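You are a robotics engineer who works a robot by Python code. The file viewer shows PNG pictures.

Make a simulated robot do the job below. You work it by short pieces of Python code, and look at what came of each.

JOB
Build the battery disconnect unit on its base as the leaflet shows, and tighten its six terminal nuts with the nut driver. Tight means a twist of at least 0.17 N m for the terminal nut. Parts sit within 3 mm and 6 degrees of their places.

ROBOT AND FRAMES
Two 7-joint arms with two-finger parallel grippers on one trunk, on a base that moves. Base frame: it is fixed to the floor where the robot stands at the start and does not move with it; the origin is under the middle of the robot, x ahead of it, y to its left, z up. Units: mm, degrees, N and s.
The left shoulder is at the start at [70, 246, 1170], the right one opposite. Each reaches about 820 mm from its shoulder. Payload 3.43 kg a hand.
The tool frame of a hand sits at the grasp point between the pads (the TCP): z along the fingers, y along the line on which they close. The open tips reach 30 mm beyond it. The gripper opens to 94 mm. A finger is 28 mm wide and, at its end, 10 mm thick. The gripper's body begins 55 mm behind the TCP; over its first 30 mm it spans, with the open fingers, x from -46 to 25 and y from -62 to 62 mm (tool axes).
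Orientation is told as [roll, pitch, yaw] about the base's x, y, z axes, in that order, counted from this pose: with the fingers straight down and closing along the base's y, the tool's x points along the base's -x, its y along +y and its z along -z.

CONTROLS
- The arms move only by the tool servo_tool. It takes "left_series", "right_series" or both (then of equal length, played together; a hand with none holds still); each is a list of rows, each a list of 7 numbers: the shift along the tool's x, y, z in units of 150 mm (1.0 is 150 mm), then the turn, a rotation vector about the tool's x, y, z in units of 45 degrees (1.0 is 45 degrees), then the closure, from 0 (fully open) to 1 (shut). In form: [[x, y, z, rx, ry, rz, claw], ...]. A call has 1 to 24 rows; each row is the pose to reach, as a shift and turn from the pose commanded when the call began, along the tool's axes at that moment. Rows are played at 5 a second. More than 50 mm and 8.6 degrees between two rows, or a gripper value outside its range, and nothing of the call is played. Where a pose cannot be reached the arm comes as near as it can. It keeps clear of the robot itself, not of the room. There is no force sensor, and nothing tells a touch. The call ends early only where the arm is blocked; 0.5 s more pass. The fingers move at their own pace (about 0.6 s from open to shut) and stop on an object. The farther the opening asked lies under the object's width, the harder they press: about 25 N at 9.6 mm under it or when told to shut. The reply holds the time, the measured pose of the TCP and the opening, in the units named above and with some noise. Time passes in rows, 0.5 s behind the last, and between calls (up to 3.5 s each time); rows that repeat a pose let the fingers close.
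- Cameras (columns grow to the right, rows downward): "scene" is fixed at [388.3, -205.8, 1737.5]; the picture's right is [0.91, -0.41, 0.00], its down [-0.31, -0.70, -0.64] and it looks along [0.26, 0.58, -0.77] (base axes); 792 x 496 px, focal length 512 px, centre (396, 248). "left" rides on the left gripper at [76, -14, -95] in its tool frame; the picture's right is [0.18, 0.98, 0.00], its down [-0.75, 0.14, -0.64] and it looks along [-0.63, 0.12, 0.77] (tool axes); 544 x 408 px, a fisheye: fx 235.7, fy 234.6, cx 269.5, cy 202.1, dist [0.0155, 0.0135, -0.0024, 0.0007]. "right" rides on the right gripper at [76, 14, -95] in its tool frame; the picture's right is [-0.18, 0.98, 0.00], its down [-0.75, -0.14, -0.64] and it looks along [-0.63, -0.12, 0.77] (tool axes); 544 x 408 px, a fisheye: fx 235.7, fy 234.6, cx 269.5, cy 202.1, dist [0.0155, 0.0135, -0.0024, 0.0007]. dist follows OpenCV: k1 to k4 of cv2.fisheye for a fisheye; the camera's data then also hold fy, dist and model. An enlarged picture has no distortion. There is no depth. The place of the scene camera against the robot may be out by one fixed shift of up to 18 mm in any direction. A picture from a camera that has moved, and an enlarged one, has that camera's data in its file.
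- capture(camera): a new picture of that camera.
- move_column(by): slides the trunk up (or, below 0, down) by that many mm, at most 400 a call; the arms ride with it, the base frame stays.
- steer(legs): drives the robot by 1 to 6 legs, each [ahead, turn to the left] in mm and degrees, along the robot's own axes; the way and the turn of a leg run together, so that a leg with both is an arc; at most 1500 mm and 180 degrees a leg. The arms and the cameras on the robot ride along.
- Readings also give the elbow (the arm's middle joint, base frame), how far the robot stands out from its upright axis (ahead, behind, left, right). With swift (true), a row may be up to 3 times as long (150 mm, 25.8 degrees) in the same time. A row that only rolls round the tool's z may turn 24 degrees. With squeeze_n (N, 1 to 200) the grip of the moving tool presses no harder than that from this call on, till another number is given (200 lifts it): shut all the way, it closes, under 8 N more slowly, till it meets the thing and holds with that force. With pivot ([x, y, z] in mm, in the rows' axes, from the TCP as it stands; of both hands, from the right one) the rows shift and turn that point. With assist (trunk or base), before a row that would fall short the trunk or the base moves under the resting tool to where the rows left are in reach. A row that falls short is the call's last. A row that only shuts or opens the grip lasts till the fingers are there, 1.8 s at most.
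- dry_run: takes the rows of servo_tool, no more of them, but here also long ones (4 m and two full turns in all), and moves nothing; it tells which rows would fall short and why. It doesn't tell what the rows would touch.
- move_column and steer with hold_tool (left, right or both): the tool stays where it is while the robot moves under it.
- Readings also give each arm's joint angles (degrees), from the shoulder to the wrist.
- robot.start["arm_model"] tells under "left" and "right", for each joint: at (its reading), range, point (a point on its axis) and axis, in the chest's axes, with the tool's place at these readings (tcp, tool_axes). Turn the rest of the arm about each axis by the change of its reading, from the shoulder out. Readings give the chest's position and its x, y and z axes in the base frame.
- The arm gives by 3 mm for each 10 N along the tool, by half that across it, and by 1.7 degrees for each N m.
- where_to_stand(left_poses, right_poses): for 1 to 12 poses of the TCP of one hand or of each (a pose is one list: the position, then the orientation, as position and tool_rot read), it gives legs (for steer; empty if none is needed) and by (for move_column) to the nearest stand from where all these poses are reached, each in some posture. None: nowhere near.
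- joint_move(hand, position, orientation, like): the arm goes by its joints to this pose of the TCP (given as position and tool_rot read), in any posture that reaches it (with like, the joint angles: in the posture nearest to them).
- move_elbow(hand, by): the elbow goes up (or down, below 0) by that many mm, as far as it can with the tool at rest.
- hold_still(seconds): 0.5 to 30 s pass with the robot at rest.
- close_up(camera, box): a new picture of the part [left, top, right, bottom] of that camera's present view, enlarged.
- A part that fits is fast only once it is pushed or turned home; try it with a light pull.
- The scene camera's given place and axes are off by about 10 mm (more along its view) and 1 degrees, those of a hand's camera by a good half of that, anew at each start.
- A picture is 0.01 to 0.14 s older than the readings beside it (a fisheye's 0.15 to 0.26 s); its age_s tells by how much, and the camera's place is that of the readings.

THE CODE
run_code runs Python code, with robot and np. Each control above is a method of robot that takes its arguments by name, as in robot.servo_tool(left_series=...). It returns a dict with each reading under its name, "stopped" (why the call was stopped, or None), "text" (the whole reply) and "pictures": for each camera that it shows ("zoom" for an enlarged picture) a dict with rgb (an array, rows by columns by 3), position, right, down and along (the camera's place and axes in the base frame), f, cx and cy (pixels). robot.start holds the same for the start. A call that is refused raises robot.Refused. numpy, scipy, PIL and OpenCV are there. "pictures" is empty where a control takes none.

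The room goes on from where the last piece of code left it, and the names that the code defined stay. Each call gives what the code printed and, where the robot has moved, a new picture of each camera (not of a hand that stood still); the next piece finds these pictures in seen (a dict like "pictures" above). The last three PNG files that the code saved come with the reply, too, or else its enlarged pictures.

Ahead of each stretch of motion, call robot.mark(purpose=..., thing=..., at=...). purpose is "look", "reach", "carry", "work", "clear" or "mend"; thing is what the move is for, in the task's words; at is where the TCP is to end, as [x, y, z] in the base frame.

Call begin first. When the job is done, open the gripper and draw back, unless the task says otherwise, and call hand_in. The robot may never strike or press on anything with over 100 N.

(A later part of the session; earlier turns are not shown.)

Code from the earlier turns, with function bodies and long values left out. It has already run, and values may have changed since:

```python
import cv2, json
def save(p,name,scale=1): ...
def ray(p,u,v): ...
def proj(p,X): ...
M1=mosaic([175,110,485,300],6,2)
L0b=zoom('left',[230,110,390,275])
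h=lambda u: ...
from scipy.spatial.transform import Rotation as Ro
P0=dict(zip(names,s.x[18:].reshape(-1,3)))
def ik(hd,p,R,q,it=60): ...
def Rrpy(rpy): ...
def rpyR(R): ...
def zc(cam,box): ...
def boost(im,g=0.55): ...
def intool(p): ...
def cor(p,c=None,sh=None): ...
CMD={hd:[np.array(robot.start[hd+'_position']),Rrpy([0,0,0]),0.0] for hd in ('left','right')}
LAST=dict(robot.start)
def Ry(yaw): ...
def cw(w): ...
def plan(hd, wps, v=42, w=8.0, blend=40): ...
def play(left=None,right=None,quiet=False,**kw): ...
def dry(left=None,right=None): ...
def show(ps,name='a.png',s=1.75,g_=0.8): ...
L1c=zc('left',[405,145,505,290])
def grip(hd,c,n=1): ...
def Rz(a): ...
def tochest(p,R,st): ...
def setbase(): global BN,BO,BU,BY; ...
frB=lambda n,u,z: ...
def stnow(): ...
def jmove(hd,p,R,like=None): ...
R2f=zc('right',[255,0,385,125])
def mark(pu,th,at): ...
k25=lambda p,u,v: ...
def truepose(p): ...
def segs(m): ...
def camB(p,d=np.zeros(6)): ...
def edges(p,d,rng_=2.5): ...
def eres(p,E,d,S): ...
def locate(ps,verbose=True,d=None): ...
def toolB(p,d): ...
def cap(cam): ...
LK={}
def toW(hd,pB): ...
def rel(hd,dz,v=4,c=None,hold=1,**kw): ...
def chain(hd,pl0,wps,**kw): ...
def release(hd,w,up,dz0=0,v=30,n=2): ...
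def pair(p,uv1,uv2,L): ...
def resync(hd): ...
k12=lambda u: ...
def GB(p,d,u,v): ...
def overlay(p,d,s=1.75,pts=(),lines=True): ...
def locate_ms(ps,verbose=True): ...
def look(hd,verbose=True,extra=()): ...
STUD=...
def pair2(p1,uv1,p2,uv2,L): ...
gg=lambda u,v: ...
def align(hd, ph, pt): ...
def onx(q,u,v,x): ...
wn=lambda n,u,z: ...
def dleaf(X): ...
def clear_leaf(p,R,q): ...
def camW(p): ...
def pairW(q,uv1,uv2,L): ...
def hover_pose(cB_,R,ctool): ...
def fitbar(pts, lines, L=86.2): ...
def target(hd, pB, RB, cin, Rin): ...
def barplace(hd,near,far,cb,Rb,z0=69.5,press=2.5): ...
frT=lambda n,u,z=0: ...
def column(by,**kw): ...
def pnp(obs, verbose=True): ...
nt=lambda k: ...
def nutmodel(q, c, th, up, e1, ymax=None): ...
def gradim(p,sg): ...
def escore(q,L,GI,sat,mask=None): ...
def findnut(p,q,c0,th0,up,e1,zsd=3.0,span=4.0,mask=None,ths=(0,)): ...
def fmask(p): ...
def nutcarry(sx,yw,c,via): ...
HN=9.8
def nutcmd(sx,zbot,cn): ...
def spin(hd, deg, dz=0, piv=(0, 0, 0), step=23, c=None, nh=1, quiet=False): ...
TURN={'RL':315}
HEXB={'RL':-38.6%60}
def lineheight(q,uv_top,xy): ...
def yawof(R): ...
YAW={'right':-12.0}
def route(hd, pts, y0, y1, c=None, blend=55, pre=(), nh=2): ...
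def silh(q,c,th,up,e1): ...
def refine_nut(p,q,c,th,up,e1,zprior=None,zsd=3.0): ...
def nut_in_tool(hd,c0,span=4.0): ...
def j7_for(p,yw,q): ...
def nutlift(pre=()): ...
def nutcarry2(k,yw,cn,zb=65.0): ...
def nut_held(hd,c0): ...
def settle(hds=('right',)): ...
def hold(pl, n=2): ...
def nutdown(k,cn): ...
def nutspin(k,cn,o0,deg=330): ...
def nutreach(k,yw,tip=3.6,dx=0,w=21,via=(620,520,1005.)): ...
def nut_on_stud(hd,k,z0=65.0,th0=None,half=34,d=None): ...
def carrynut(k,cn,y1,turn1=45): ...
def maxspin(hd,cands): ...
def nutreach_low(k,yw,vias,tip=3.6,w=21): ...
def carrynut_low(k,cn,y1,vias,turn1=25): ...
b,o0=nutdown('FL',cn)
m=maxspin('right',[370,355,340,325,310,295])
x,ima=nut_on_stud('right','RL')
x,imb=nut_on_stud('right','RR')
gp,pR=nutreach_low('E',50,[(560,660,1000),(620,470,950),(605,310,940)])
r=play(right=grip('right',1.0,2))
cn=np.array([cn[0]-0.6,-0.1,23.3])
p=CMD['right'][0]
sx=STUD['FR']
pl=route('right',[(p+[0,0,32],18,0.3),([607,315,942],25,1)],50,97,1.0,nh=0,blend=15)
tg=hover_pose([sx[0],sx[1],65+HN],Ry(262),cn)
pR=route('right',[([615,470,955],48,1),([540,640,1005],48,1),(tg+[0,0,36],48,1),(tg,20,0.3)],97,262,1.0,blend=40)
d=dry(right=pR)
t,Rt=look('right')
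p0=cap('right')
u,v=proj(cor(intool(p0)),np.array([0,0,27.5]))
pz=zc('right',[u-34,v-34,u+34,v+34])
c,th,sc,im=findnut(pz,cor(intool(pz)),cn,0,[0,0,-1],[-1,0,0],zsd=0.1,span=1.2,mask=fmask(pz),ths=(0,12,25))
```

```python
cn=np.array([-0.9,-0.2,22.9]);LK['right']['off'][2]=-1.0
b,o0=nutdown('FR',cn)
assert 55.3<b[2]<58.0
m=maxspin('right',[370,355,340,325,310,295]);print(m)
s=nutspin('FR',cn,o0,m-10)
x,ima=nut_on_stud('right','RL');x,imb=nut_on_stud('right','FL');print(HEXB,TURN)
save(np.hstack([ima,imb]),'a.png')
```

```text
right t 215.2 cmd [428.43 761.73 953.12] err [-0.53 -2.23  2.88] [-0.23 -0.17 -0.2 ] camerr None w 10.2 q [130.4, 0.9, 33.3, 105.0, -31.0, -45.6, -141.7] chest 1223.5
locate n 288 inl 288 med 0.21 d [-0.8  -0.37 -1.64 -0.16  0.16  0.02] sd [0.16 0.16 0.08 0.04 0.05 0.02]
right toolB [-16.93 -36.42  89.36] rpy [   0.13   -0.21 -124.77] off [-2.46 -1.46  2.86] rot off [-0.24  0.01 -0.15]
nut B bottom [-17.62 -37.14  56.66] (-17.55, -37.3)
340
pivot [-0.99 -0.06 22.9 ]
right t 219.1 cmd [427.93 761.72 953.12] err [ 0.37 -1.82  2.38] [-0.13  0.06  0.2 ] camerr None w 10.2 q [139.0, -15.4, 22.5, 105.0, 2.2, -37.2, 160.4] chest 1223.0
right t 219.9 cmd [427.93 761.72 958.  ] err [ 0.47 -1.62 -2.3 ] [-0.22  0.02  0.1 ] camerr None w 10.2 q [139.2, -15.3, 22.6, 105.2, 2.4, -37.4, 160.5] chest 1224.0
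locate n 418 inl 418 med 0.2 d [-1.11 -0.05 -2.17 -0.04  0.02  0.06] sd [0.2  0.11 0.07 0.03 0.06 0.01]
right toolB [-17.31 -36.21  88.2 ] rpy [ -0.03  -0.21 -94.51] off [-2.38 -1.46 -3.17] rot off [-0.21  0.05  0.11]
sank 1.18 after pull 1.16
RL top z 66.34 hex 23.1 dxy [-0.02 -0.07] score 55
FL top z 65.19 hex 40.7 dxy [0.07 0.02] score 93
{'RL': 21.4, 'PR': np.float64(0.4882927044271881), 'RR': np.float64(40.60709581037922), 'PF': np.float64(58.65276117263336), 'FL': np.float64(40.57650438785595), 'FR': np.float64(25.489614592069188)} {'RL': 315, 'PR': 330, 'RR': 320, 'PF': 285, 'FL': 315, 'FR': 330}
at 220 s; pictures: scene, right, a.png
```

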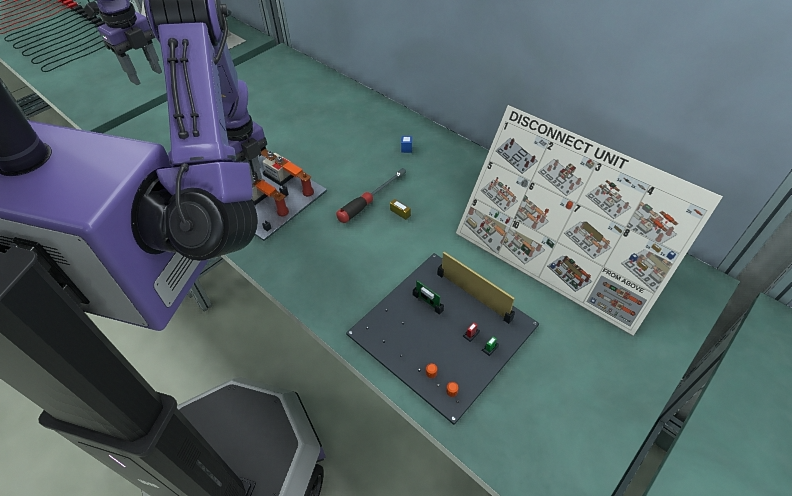

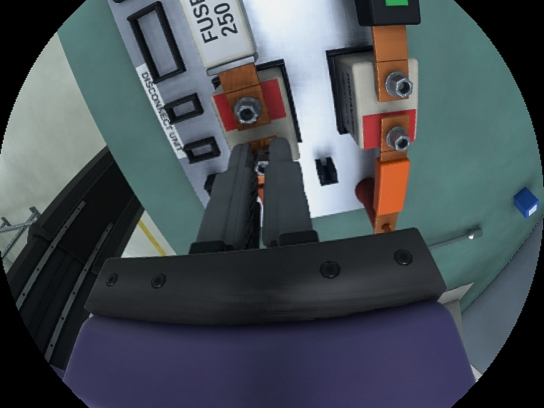

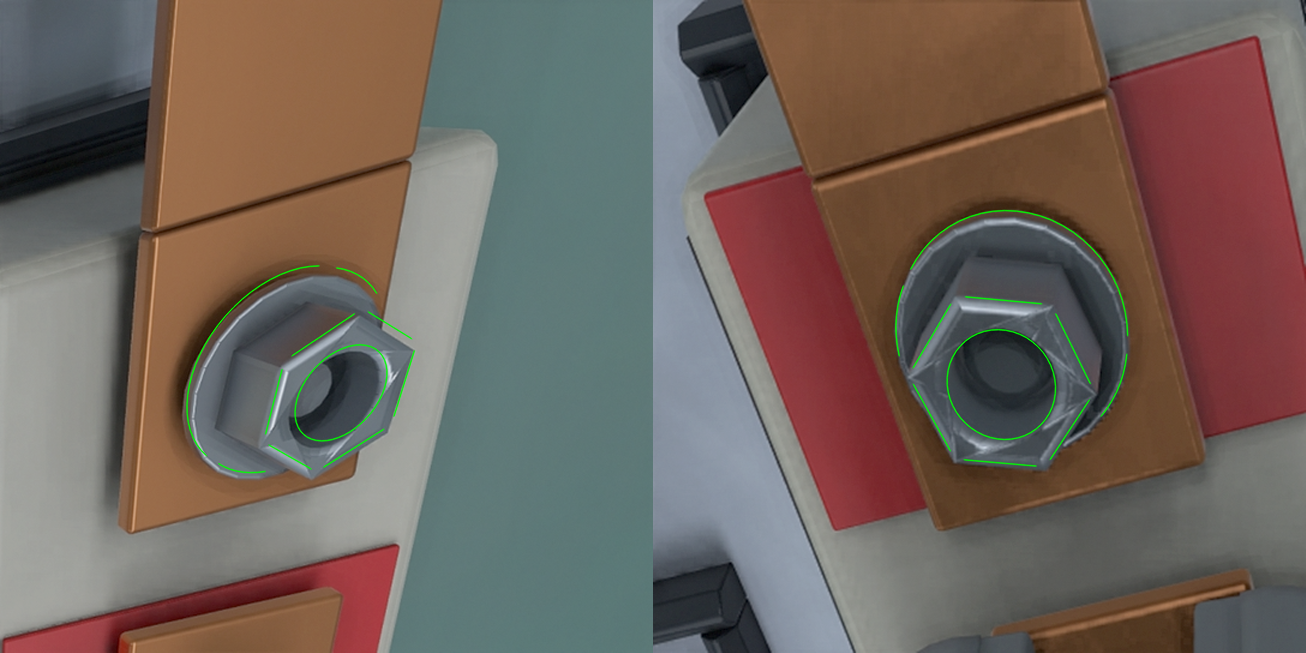

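```python
HEXB['FR']=52.5
def plane(q,a,b): n=np.cross(ray(q,*a),ray(q,*b));return n/np.linalg.norm(n),q['position']
pls=[plane(cor(M1),(1184,505),(1332,394)),plane(cor(L1c),(h(545),h(387)),(h(785),h(470))),plane(cor(R2f),gg(1292,185),gg(1415,765)),plane(cor(L0b),(h(545),h(845)),(h(563),h(955)))]
A=np.array([n for n,c in pls]);ax=np.linalg.svd(A)[2][2];ax*=np.sign(ax[0])
X0=np.linalg.lstsq(np.vstack([A,ax]),np.array([n@c for n,c in pls]+[ax@np.array([700,640,870])]),rcond=None)[0]
print(ax,np.degrees(np.arctan2(ax[1],ax[0])),np.degrees(np.arcsin(ax[2])),X0,[round(n@(X0-c),1) for n,c in pls])
def onaxis(q,uv):
    d=ray(q,*uv);s=np.linalg.lstsq(np.stack([ax,-d],1),q['position']-X0,rcond=None)[0];P=X0+s[0]*ax;return round(s[0],1),round(np.linalg.norm(P-q['position']-s[1]*d),1)
q=cor(R2f)
for nm,uv in (('neck end',(1292,182)),('cone',(1420,772)),('sock start L',(1390,802)),('sock start R',(1461,790)),('sock end L',(1407,884)),('sock end R',(1473,872)),('shaft L',(1333,440)),('shaft R',(1364,440)),('neck L',(1198,165)),('neck R',(1363,95))): print(nm,onaxis(q,gg(*uv)))
q=cor(M1)
for nm,uv in (('end',(983,655)),('red/black a',(995,595)),('red/black b',(1045,657)),('mid a',(1052,547)),('mid b',(1100,618)),('neck a',(1117,519)),('neck b',(1149,568)),('front a',(1150,493)),('front b',(1187,535))): print(nm,onaxis(q,uv))
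print('hole',(P0['dh']-X0)@ax,P0['dh']-X0-((P0['dh']-X0)@ax)*ax)
Zd=zc('scene',[325,160,415,230]);save(Zd,'a.png',1.6)
```

```text
[ 0.91  0.41 -0.04] 24.528186942142455 -2.371643392594556 [695.7  649.55 871.31] [np.float64(0.1), np.float64(0.1), np.float64(-0.1), np.float64(-0.0)]
neck end (np.float64(-26.3), np.float64(0.1))
cone (np.float64(72.4), np.float64(0.4))
sock start L (np.float64(76.3), np.float64(7.1))
sock start R (np.float64(79.4), np.float64(8.0))
sock end L (np.float64(96.4), np.float64(7.7))
sock end R (np.float64(99.0), np.float64(7.2))
shaft L (np.float64(8.5), np.float64(2.3))
shaft R (np.float64(10.8), np.float64(2.9))
neck L (np.float64(-34.5), np.float64(13.4))
neck R (np.float64(-30.8), np.float64(12.9))
end (np.float64(-132.9), np.float64(0.1))
red/black a (np.float64(-113.0), np.float64(15.7))
red/black b (np.float64(-111.8), np.float64(15.1))
mid a (np.float64(-79.9), np.float64(17.7))
mid b (np.float64(-81.7), np.float64(15.9))
neck a (np.float64(-48.3), np.float64(11.4))
neck b (np.float64(-50.0), np.float64(11.8))
front a (np.float64(-28.7), np.float64(12.0))
front b (np.float64(-26.4), np.float64(10.4))
hole -117.48384387495062 [-0.8   3.11 13.61]
at 220 s; pictures: a.png
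```

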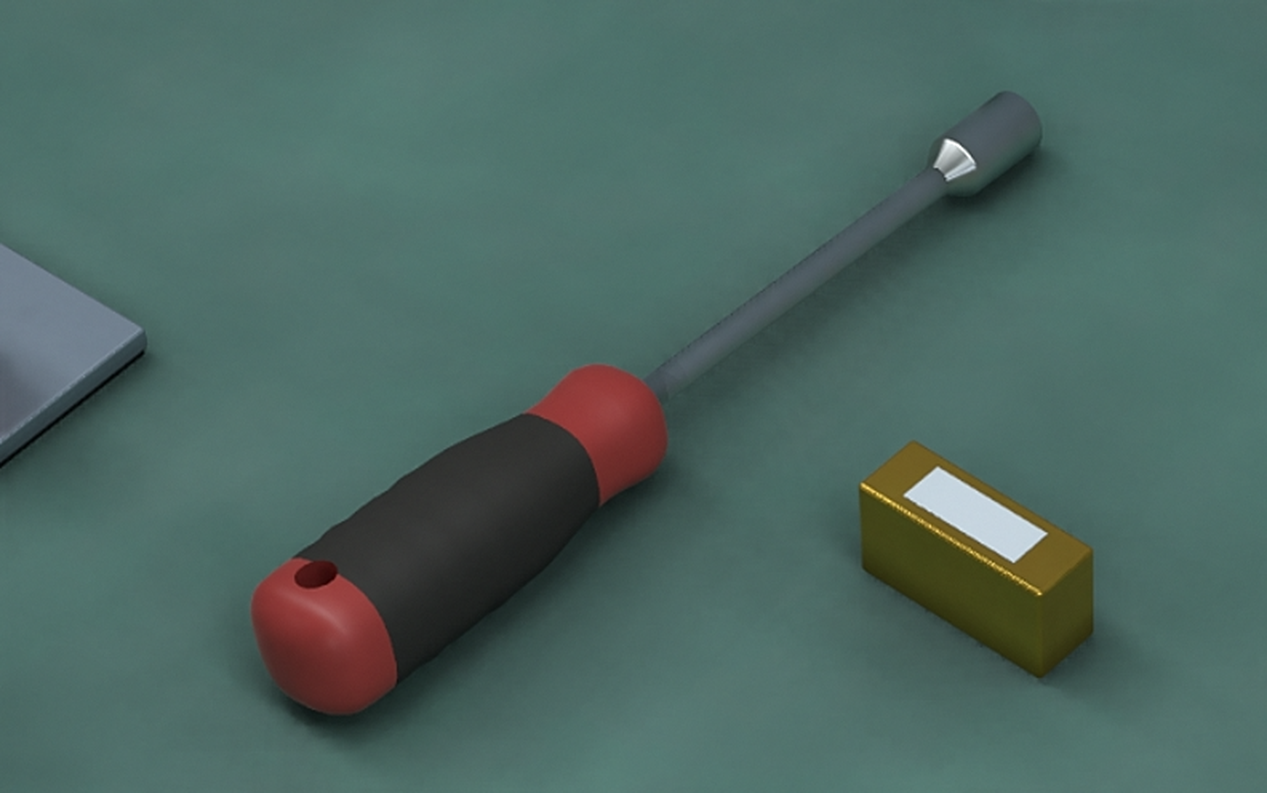

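```python
DRV0=(X0.copy(),ax.copy());yD=np.degrees(np.arctan2(ax[1],ax[0]))
mark('clear','terminal nut',CMD['right'][0]+[0,0,40]);r=release('right',21,42,-2.2,v=30)
t,Rt=look('right');x,ima=nut_on_stud('right','FR')
Pg=X0-45*ax;offW=Rz(BY)@np.array([-2.2,-0.8,0]);gpD=np.array([Pg[0],Pg[1],896.0])-offW
mark('reach','nut driver',gpD)
YAW['right']=yawof(CMD['right'][1])
pR=route('right',[(gpD+[-30,15,100],42,1),(gpD+[0,0,45],30,0.5),(gpD,18,0)],YAW['right'],yD,cw(52),blend=30);d=dry(right=pR)
r=play(right=pR)
Rd0=zc('right',[170,30,370,260]);show([Rd0],'a.png',1.75);save(ima,'b.png',0.7)
```

```text
right t 221.5 cmd [427.93 761.72 997.8 ] err [-0.43 -2.42 -1.  ] [-0.06 -0.13  0.2 ] camerr None w 21.6 q [145.4, -13.2, 24.3, 106.7, 4.9, -42.9, 161.2] chest 1224.1
locate n 513 inl 513 med 0.2 d [-0.82 -0.3  -2.27 -0.09 -0.06  0.06] sd [0.22 0.13 0.06 0.03 0.05 0.01]
right toolB [-17.42 -36.18 129.08] rpy [  0.06  -0.15 -94.5 ] off [-2.5  -1.44 -2.09] rot off [-0.15 -0.05  0.11]
FR top z 66.26 hex 47.7 dxy [ 0.11 -0.09] score 90
dry 18 every row is in reach
right t 225.3 cmd [656.41 632.58 896.  ] err [-1.71 -0.98  1.4 ] [-0.02 -0.45  0.07] camerr None w 51.6 q [124.3, 34.1, 15.8, 100.4, -46.8, -44.9, 68.8] chest 1224.1
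at 225 s; pictures: scene, right, a.png, b.png
```

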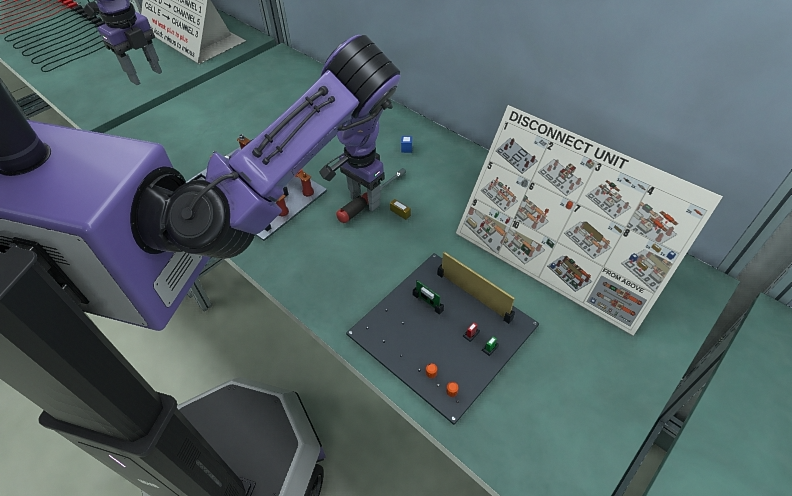

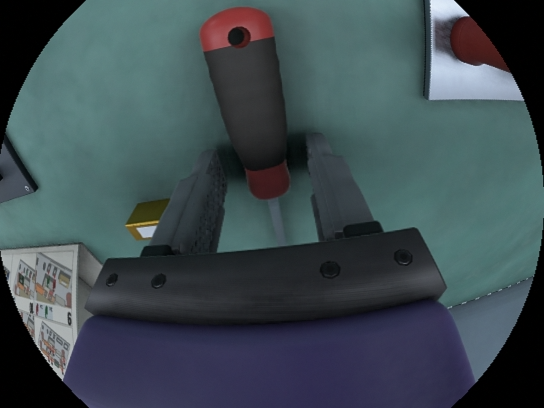

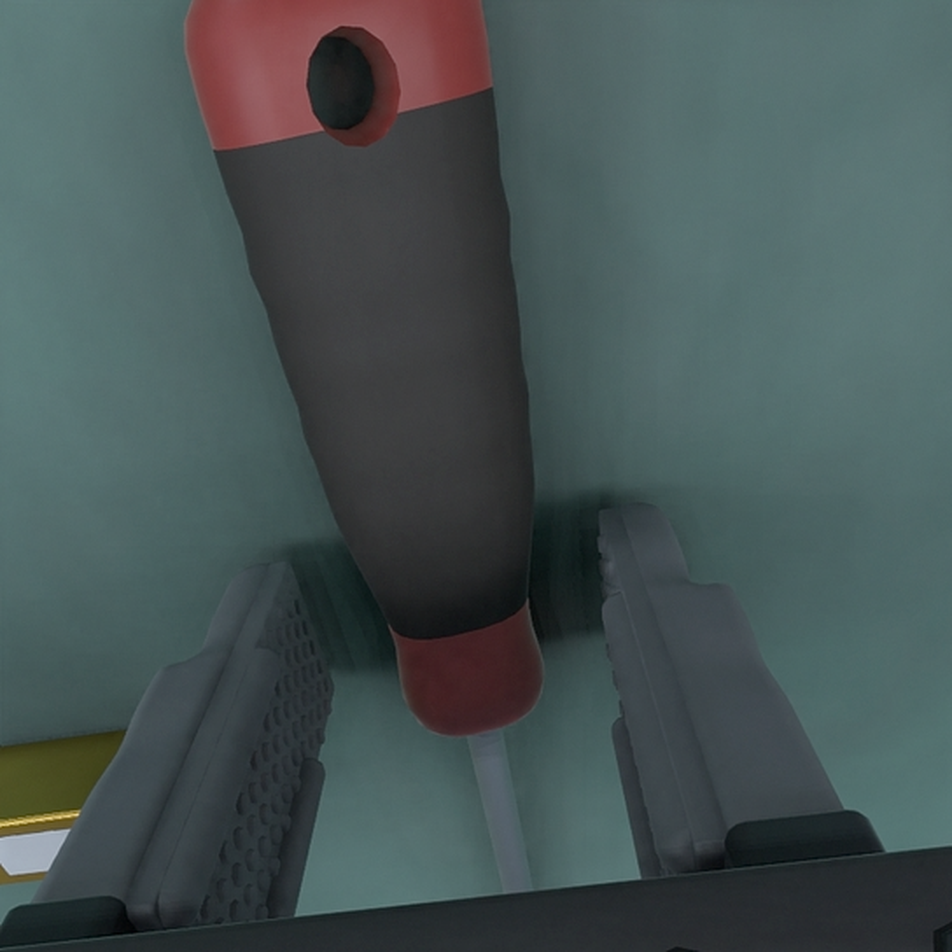

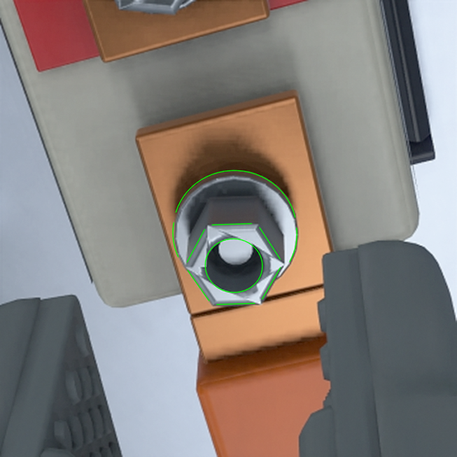

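```python
from PIL import Image
ps=cap('scene');pr=cap('right');plf=cap('left')
Image.fromarray(ps['rgb']).resize((1584,992),Image.LANCZOS).save('sc.png')
show([pr,plf],'hands.png')
```

```text
at 225 s; pictures: sc.png, hands.png
```

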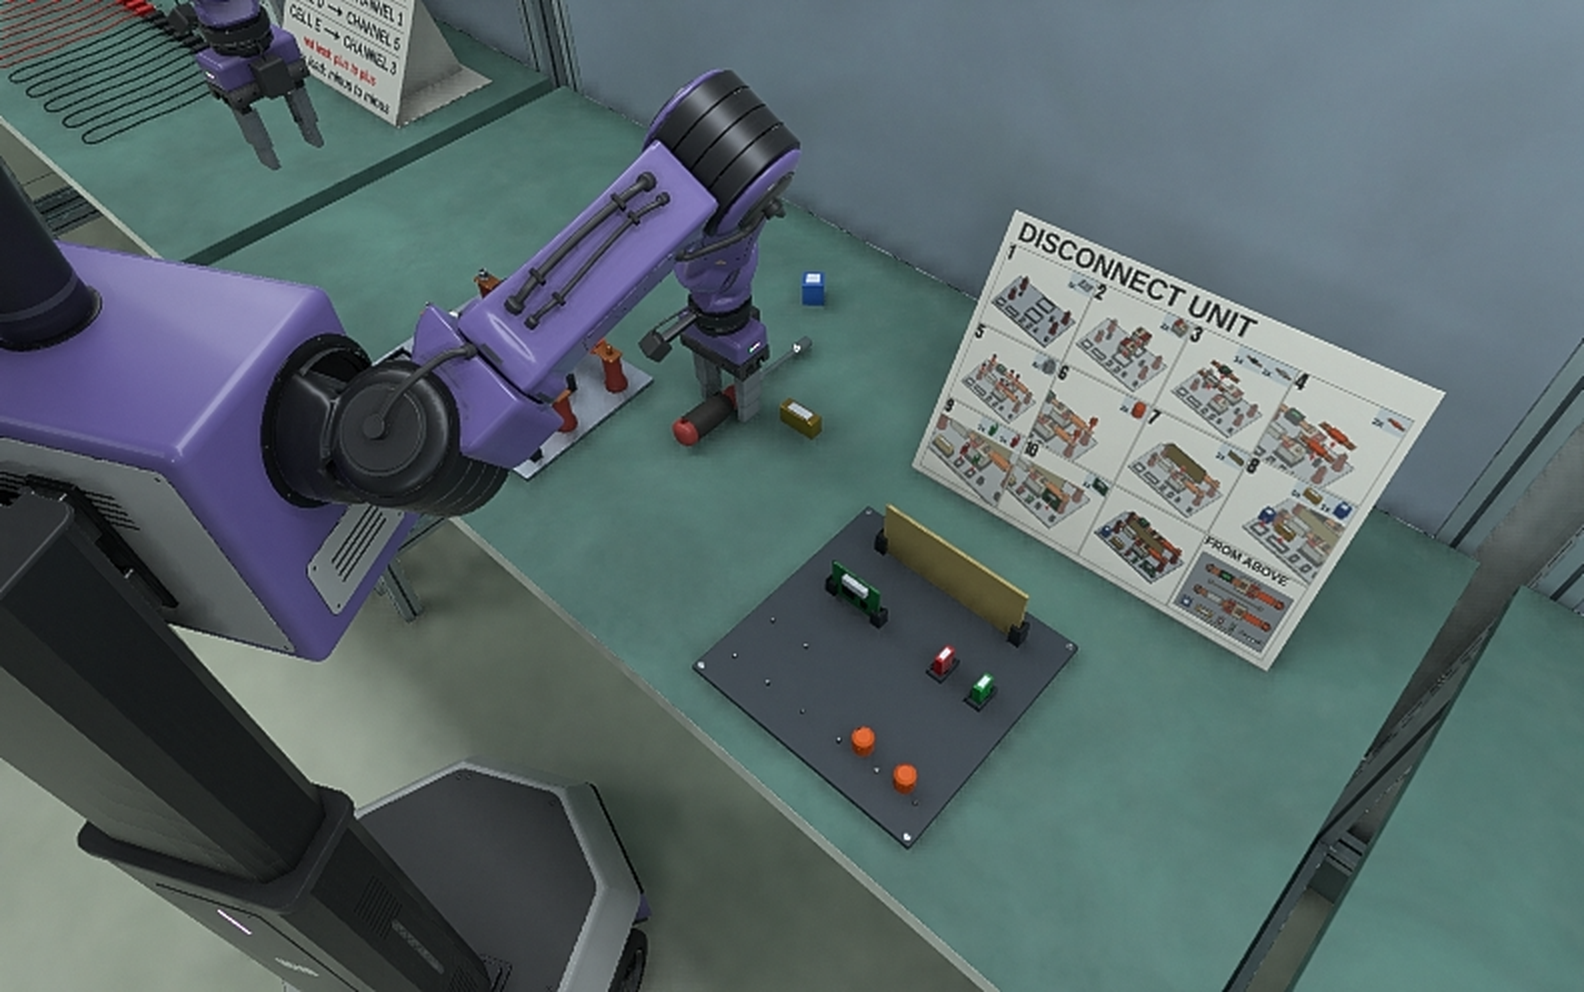

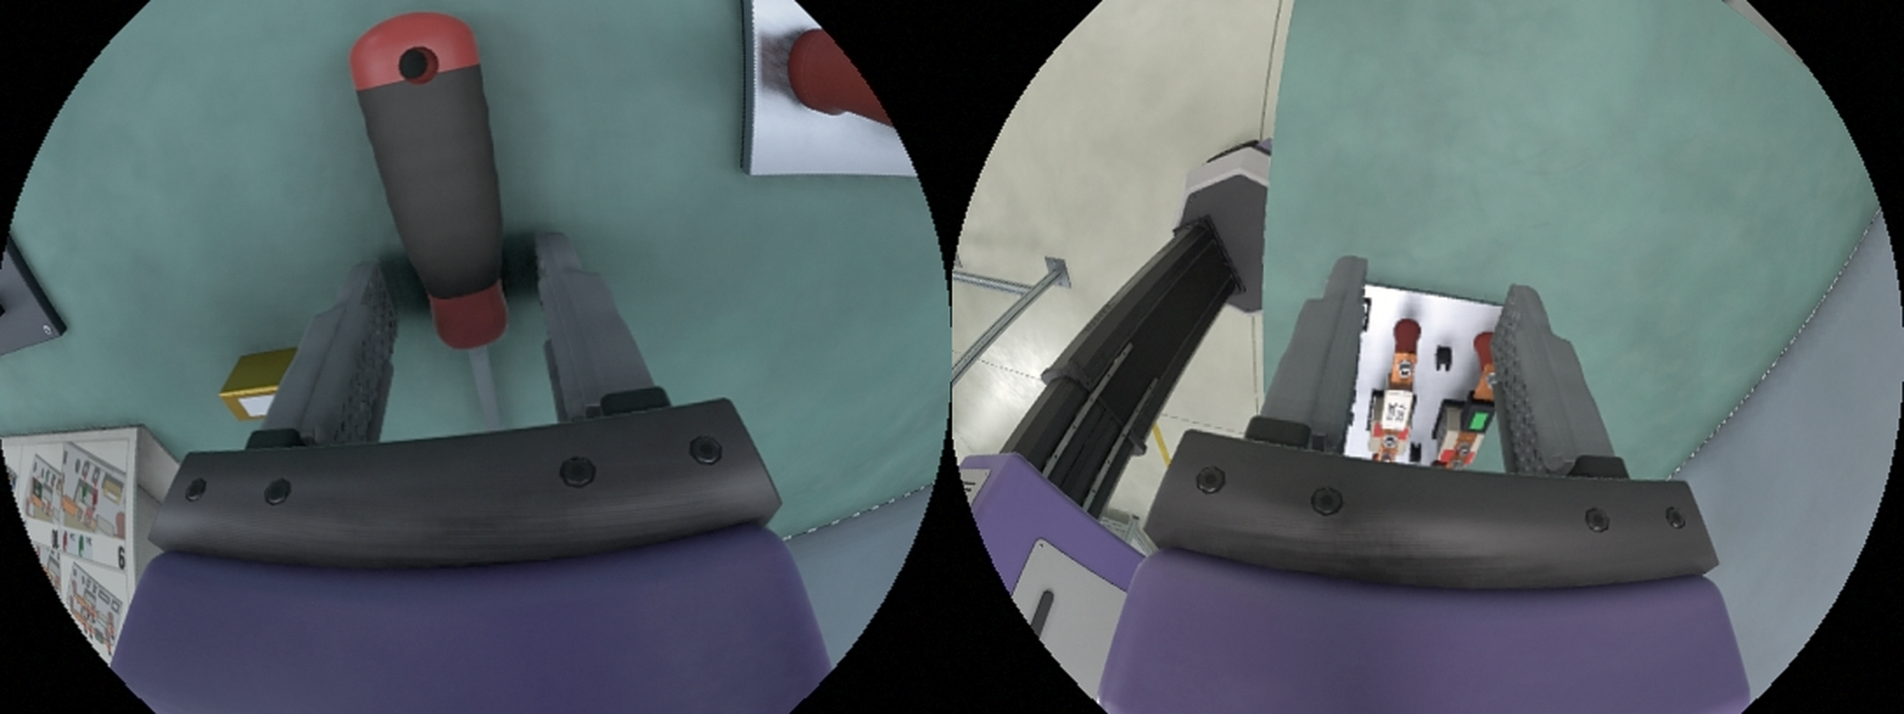

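```python
print(DRV0, gpD, yD)
st=stnow();print(st)
def rob(x,y,z):
    b=LAST['robot x, y, heading'];return Rz(b[2])@np.array([x,y,z],float)+[b[0],b[1],0]
# driver in the right tool (nominal): point at s=-45 and axis
aR=np.array([-np.cos(np.radians(2.4)),0,np.sin(np.radians(2.4))]);cR45=np.array([0,0,22.])
def leftpose(pR,RR,s=-96,sg=1,c45=None,a=None):
    c45=cR45 if c45 is None else c45;a=aR if a is None else a
    z=RR@a;p=pR+RR@(c45+a*(s+45));x=sg*RR[:,1];x=x-z*(x@z);x/=np.linalg.norm(x);return p,np.stack([x,np.cross(z,x),z],1)
def qpath(hd,pl,q=None):
    q=np.array(LAST[hd+'_joint angles']) if q is None else q;out=[]
    for p,R,c in pl:
        q,e=ik(hd,*tochest(p,R,st),q);out.append((q.copy(),e))
    return out
for psi in (-40,-25,-10):
  for xy in ((430,-30),(450,-100)):
    pR=rob(*xy,1110);RR=Rrpy([0,42.6,psi])
    plR=plan('right',[(CMD['right'][0]+[0,0,60],None,1,30),(pR,RR,1,45)],blend=40,w=8.4)
    qr=qpath('right',plR)
    pL,RL=leftpose(pR,RR,sg=-1)
    plL=plan('left',[(pL-RL[:,2]*100,RL,None,45),(pL,RL,None,30)],blend=40,w=8.4)
    ql=qpath('left',plL)
    print(psi,xy,'R',len(plR),qr[-1][0].round(),round(max(e for q,e in qr),1),'L',len(plL),rpyR(RL).round(),ql[-1][0].round(),round(max(e for q,e in ql),1))
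```

```text
(array([695.7 , 649.55, 871.31]), array([ 0.91,  0.41, -0.04])) [656.41 632.58 896.  ] 24.528186942142455
[103.3, 454.6, 49.9, 1224.1]
-40 (430, -30) R 13 [144.  32.  35. 120.   5. -35. 115.] 0.0 L 19 [-45.   0.  50.] [157.  11.  22. 119.  55. -45.  -7.] 0.0
-40 (450, -100) R 13 [147.  40.  27. 117.   5. -45. 111.] 0.0 L 19 [-45.   0.  50.] [152.   3.  29. 109.  57. -42.  -3.] 0.0
-25 (430, -30) R 12 [139.  31.  39. 112.   9. -51. 107.] 0.0 L 21 [-45.   0.  65.] [153.  30.  34. 129.   1. -18.  37.] 0.0
-25 (450, -100) R 12 [141.  38.  31. 110.  10. -60. 104.] 0.0 L 21 [-45.   0.  65.] [154.   8.  35. 119.  51. -20.   3.] 0.0
-10 (430, -30) R 11 [134.  27.  41. 104.  14. -66. 102.] 0.0 L 22 [-45.   0.  80.] [160.  24.  34. 136. -54.  -4. 104.] 0.0
-10 (450, -100) R 10 [136.  34.  35. 102.  15. -75.  99.] 0.0 L 23 [-45.   0.  80.] [156.   9.  41. 125. -10.  -1.  69.] 0.0
at 225 s; pictures: none, as the robot has not moved
```

```python
mark('reach','nut driver',CMD['right'][0])
r=play(right=grip('right',1,2),squeeze_n=200)
Rd1=cap('right')
show([Rd0,Rd1],'a.png')
pR=rob(450,-70,1110);RR=Rrpy([0,42.6,-40])
plR=hold(plan('right',[(CMD['right'][0]+[0,0,70],None,1,24),(pR,RR,1,42)],blend=40,w=8.0))
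pL,RL=leftpose(pR,RR,sg=-1)
plL=hold(plan('left',[(pL-RL[:,2]*95,RL,cw(62),45)],w=8.4))
print(pR,pL,len(plR),len(plL))
dry(left=plL,right=plR)
```

```text
right t 226.5 cmd [656.41 632.58 896.  ] err [-1.51 -0.68  1.1 ] [-0.02 -0.45  0.07] camerr None w 27.5 q [124.2, 34.0, 15.9, 100.3, -46.8, -44.9, 68.7] chest 1224.1
Traceback (most recent call last):
  File "code100", line 5, in <module>
    show([Rd0,Rd1],'a.png')
    ~~~~^^^^^^^^^^^^^^^^^^^
  File "code15", line 5, in show
    save(np.hstack([boost(p['rgb'],g_) for p in ps]),name,s)
         ~~~~~~~~~^^^^^^^^^^^^^^^^^^^^^^^^^^^^^^^^^^
ValueError: all the input array dimensions except for the concatenation axis must match exactly, but along dimension 0, the array at index 0 has size 544 and the array at index 1 has size 408
at 227 s; pictures: scene, right
```

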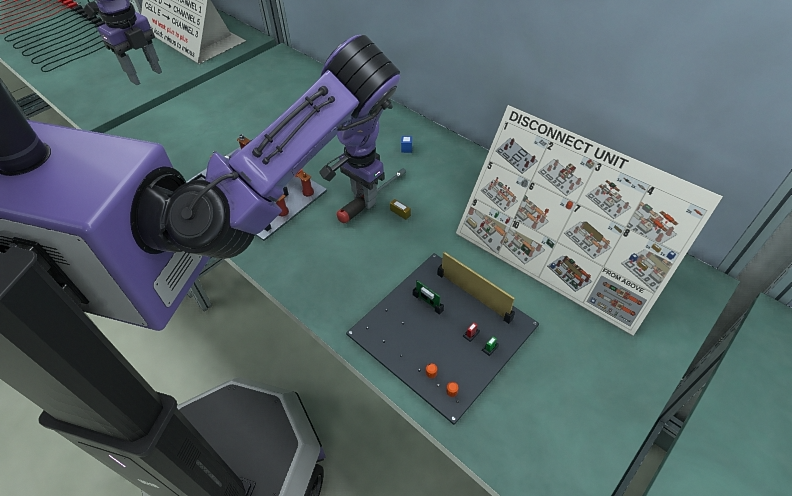

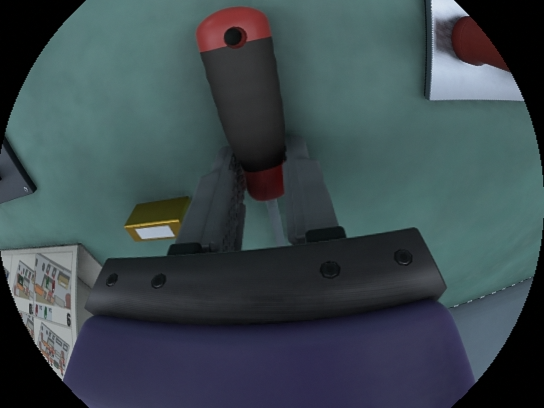

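```python
Rd1=cap('right')
pR=rob(450,-70,1110);RR=Rrpy([0,42.6,-40])
plR=hold(plan('right',[(CMD['right'][0]+[0,0,70],None,1,24),(pR,RR,1,42)],blend=40,w=8.0))
pL,RL=leftpose(pR,RR,sg=-1)
plL=hold(plan('left',[(pL-RL[:,2]*95,RL,cw(62),45)],w=8.4))
print(pR,pL,len(plR),len(plL))
dry(left=plL,right=plR)
```

```text
[ 444.8   749.13 1110.  ] [ 405.77  781.88 1129.87] 16 18
dry 18 every row is in reach
at 227 s; pictures: scene
```

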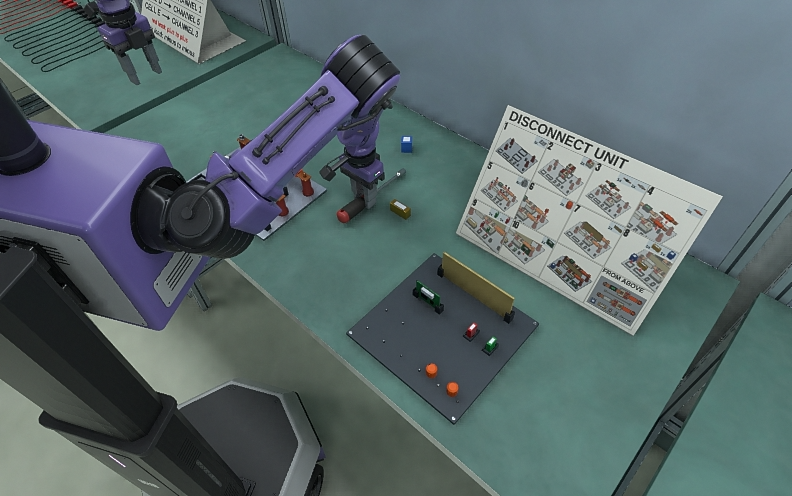

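```python
mark('carry','nut driver',pR)
r=play(left=plL,right=plR)
Hr=cap('right');Hl=cap('left')
show([Hr,Hl],'a.png')
```

```text
left t 230.3 cmd [ 354.31  825.06 1197.04] err [-1.01 -0.16 -0.24] [ 0.1  -0.35 -0.  ] camerr None w 61.4 q [164.6, 12.5, 18.1, 113.4, 52.4, -58.2, 5.6] chest 1222.8
right t 230.3 cmd [ 444.8   749.13 1110.  ] err [-1.4  -0.93 -0.6 ] [-0.02 -0.25 -0.14] camerr None w 27.5 q [145.8, 35.5, 30.4, 117.3, 6.4, -41.2, 111.9] chest 1222.8
at 230 s; pictures: scene, right, left, a.png
```

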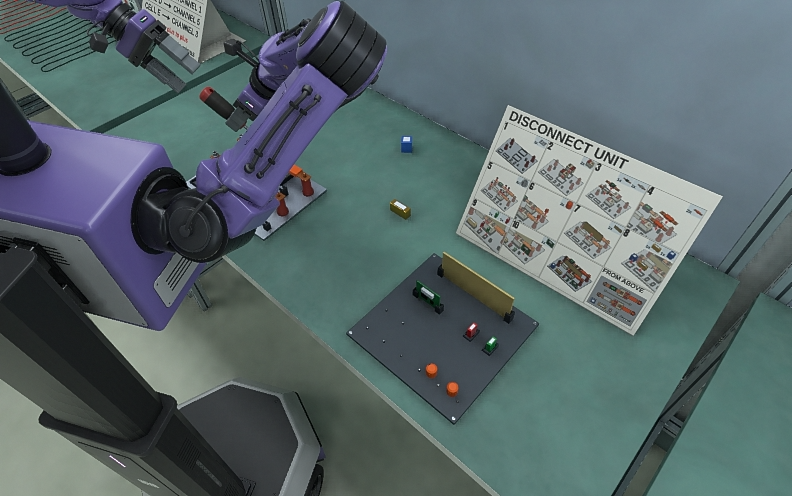

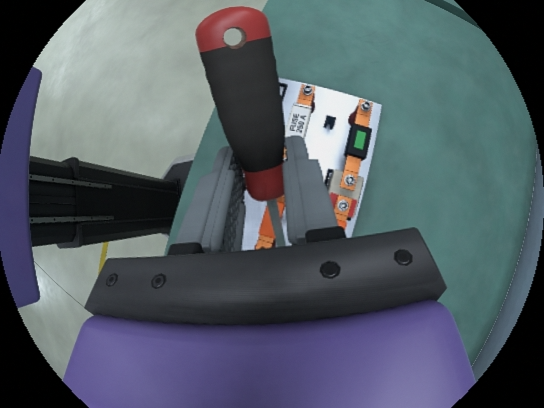

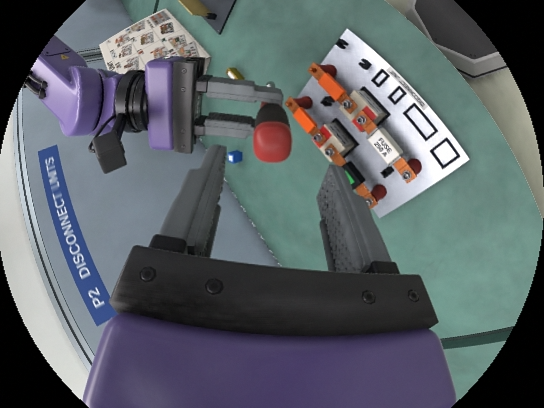

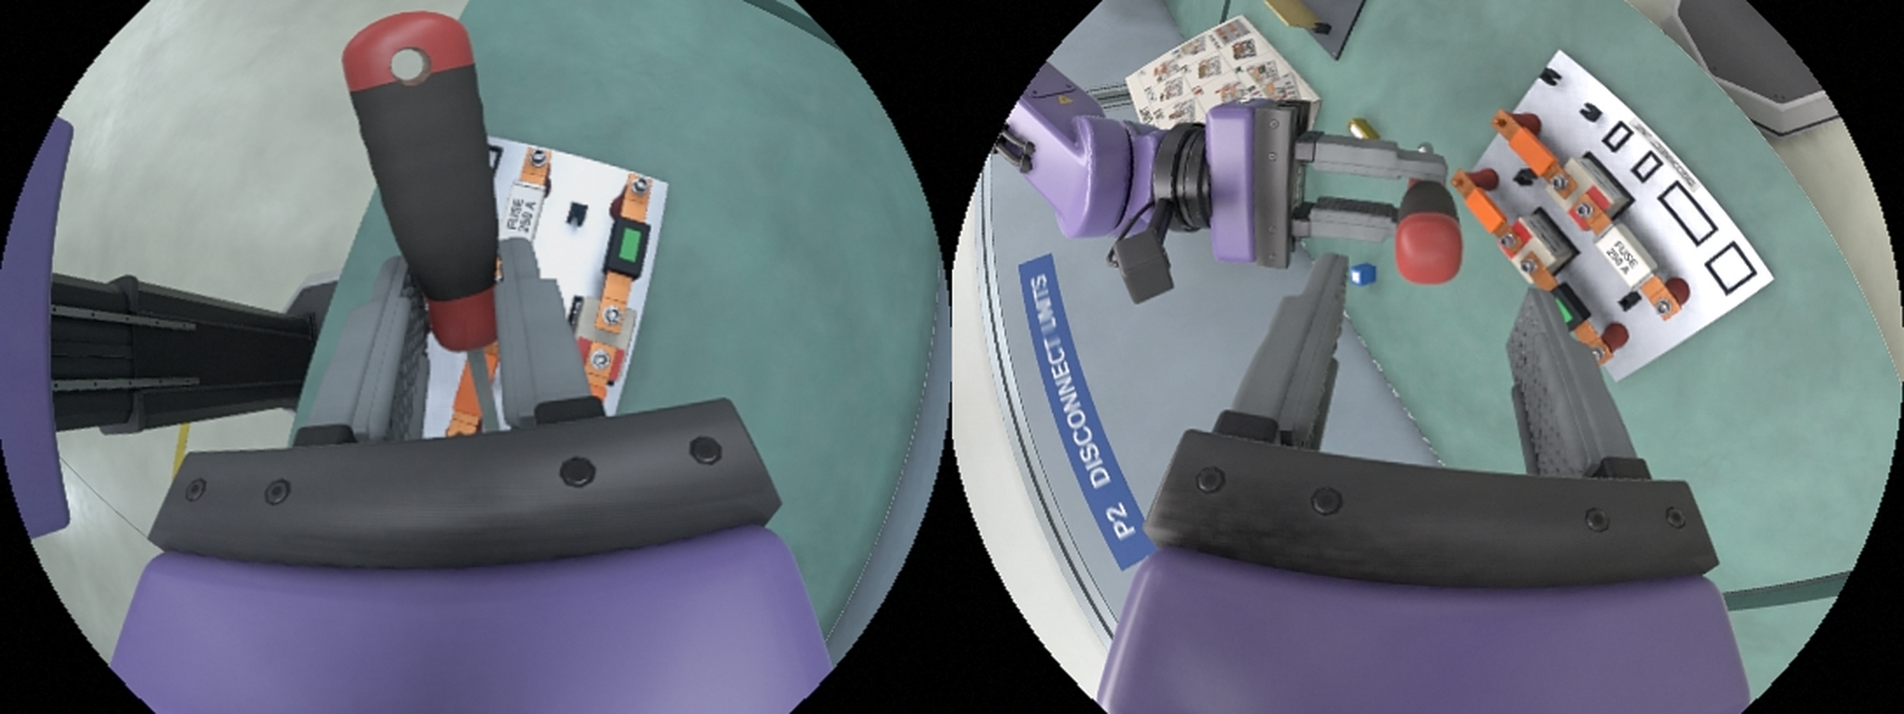

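```python
def drvW(s,pR=None,RR_=None):
    p,R=CMD['right'][:2];return p+R@(cR45+aR*(s+45))
zl=zc('left',[215,65,325,175]);zr=zc('right',[150,0,370,220])
def draw(p,q,curves,sc=1.75,g_=0.7,col=(0,255,0),pts=()):
    im=np.ascontiguousarray(cv2.resize(boost(p['rgb'],g_),None,fx=sc,fy=sc,interpolation=cv2.INTER_CUBIC))
    for X in curves: cv2.polylines(im,[(((proj(q,X)+.5)*sc-.5)*16).astype(np.int32)],False,col,1,cv2.LINE_AA,4)
    for X in pts:
        u,v=(proj(q,X)+.5)*sc-.5;cv2.drawMarker(im,(int(round(u)),int(round(v))),(255,255,0),cv2.MARKER_CROSS,9,1)
    return im
ss=np.array([-130,-112,-75,-45,-26,40,99.])
ax_=np.array([drvW(s) for s in np.linspace(-130,99,30)])
ims=[draw(p,camW(p),[ax_],pts=[drvW(s) for s in ss]) for p in (zl,zr)]
Image.fromarray(np.hstack(ims)).save('a.png')
```

```text
at 230 s; pictures: a.png
```

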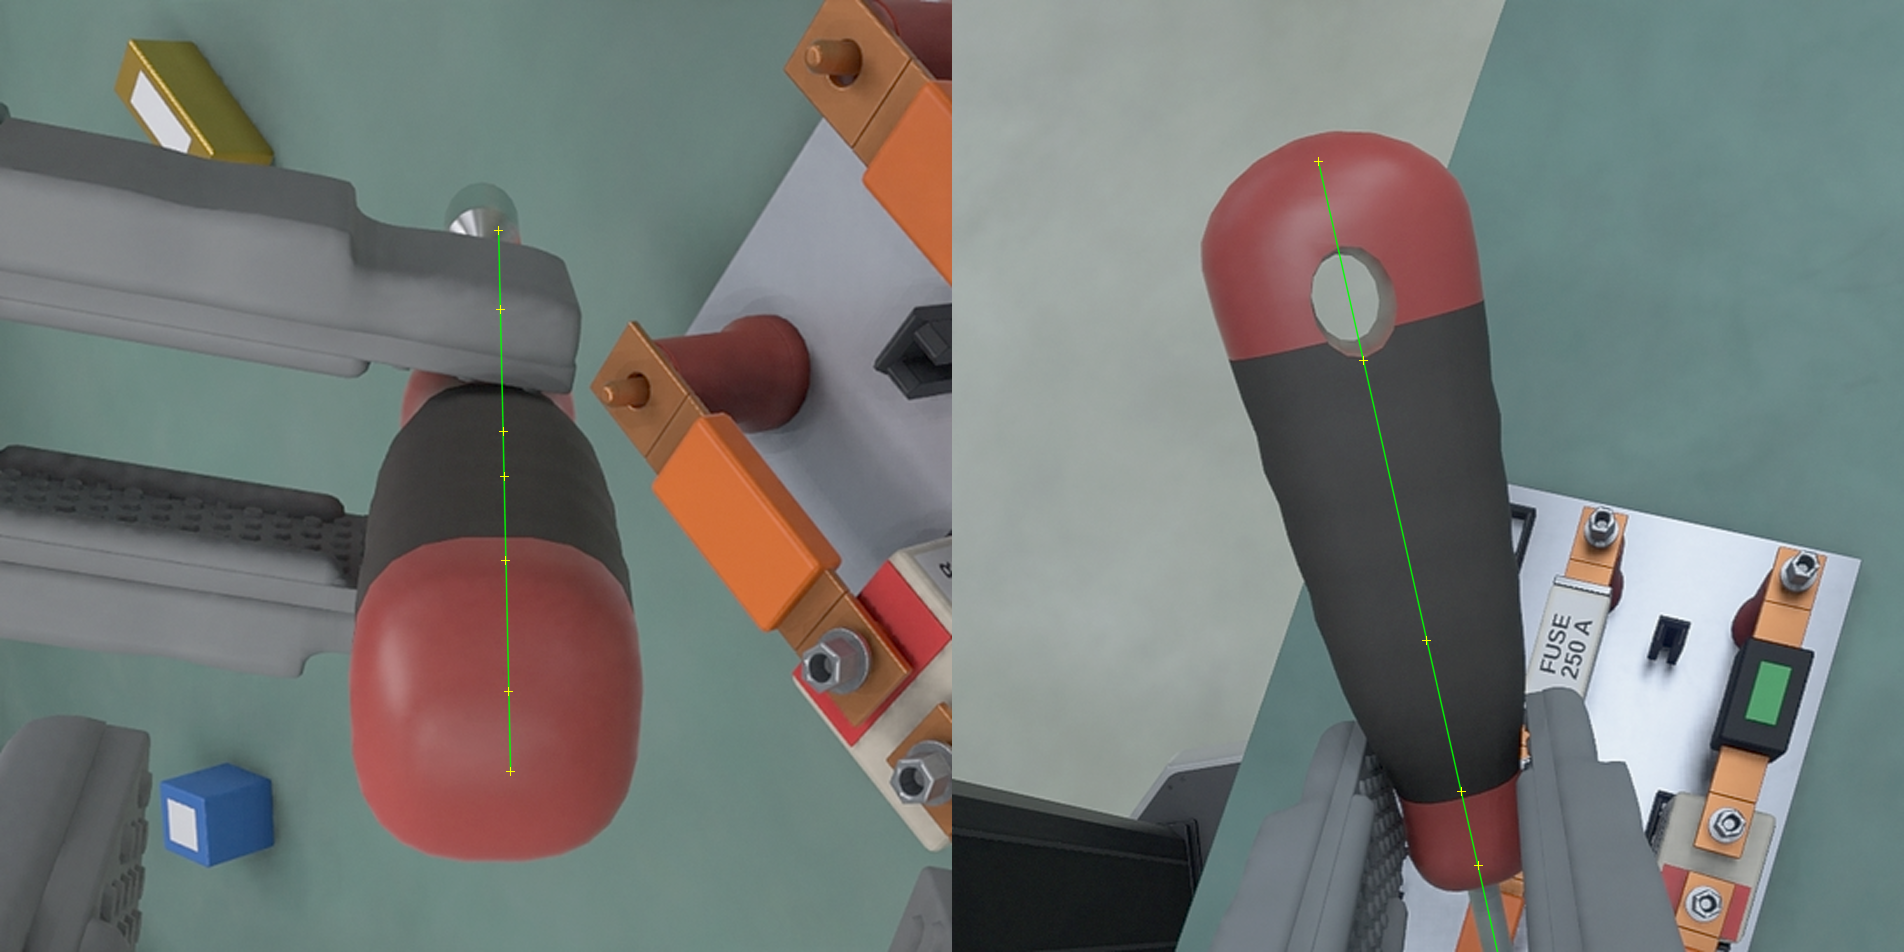

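```python
pL2=pL+RL@np.array([0,-1.5,0]);RL2=RL@Ro.from_rotvec([np.radians(0.45),0,0]).as_matrix()
print(RL.T@RL2[:,2])
plL=hold(plan('left',[(pL2,RL2,cw(56),30)]))
mark('reach','nut driver',pL2)
r=play(left=plL)
zl=zc('left',[190,70,370,250]);zr=zc('right',[140,0,370,230])
def toolpts(hd,pts): return np.array([CMD[hd][0]+CMD[hd][1]@np.array(a,float) for a in pts])
w2=LAST['left_gripper_width']/2
fing=[toolpts('left',[(0,sg*(w2+10),z) for z in (30,15,-30)]) for sg in (-1,1)]
ims=[draw(p,camW(p),[ax_]+fing,pts=[drvW(s) for s in ss]) for p in (zl,zr)]
Image.fromarray(np.hstack(ims)).save('a.png')
```

```text
[ 0.   -0.01  1.  ]
left t 232.4 cmd [ 406.58  781.2  1130.93] err [ 0.12  0.6  -0.73] [ 0.25 -0.01 -0.2 ] camerr None w 56.0 q [152.9, 6.3, 26.3, 112.0, 56.1, -43.9, -4.1] chest 1222.6
at 232 s; pictures: scene, left, a.png
```

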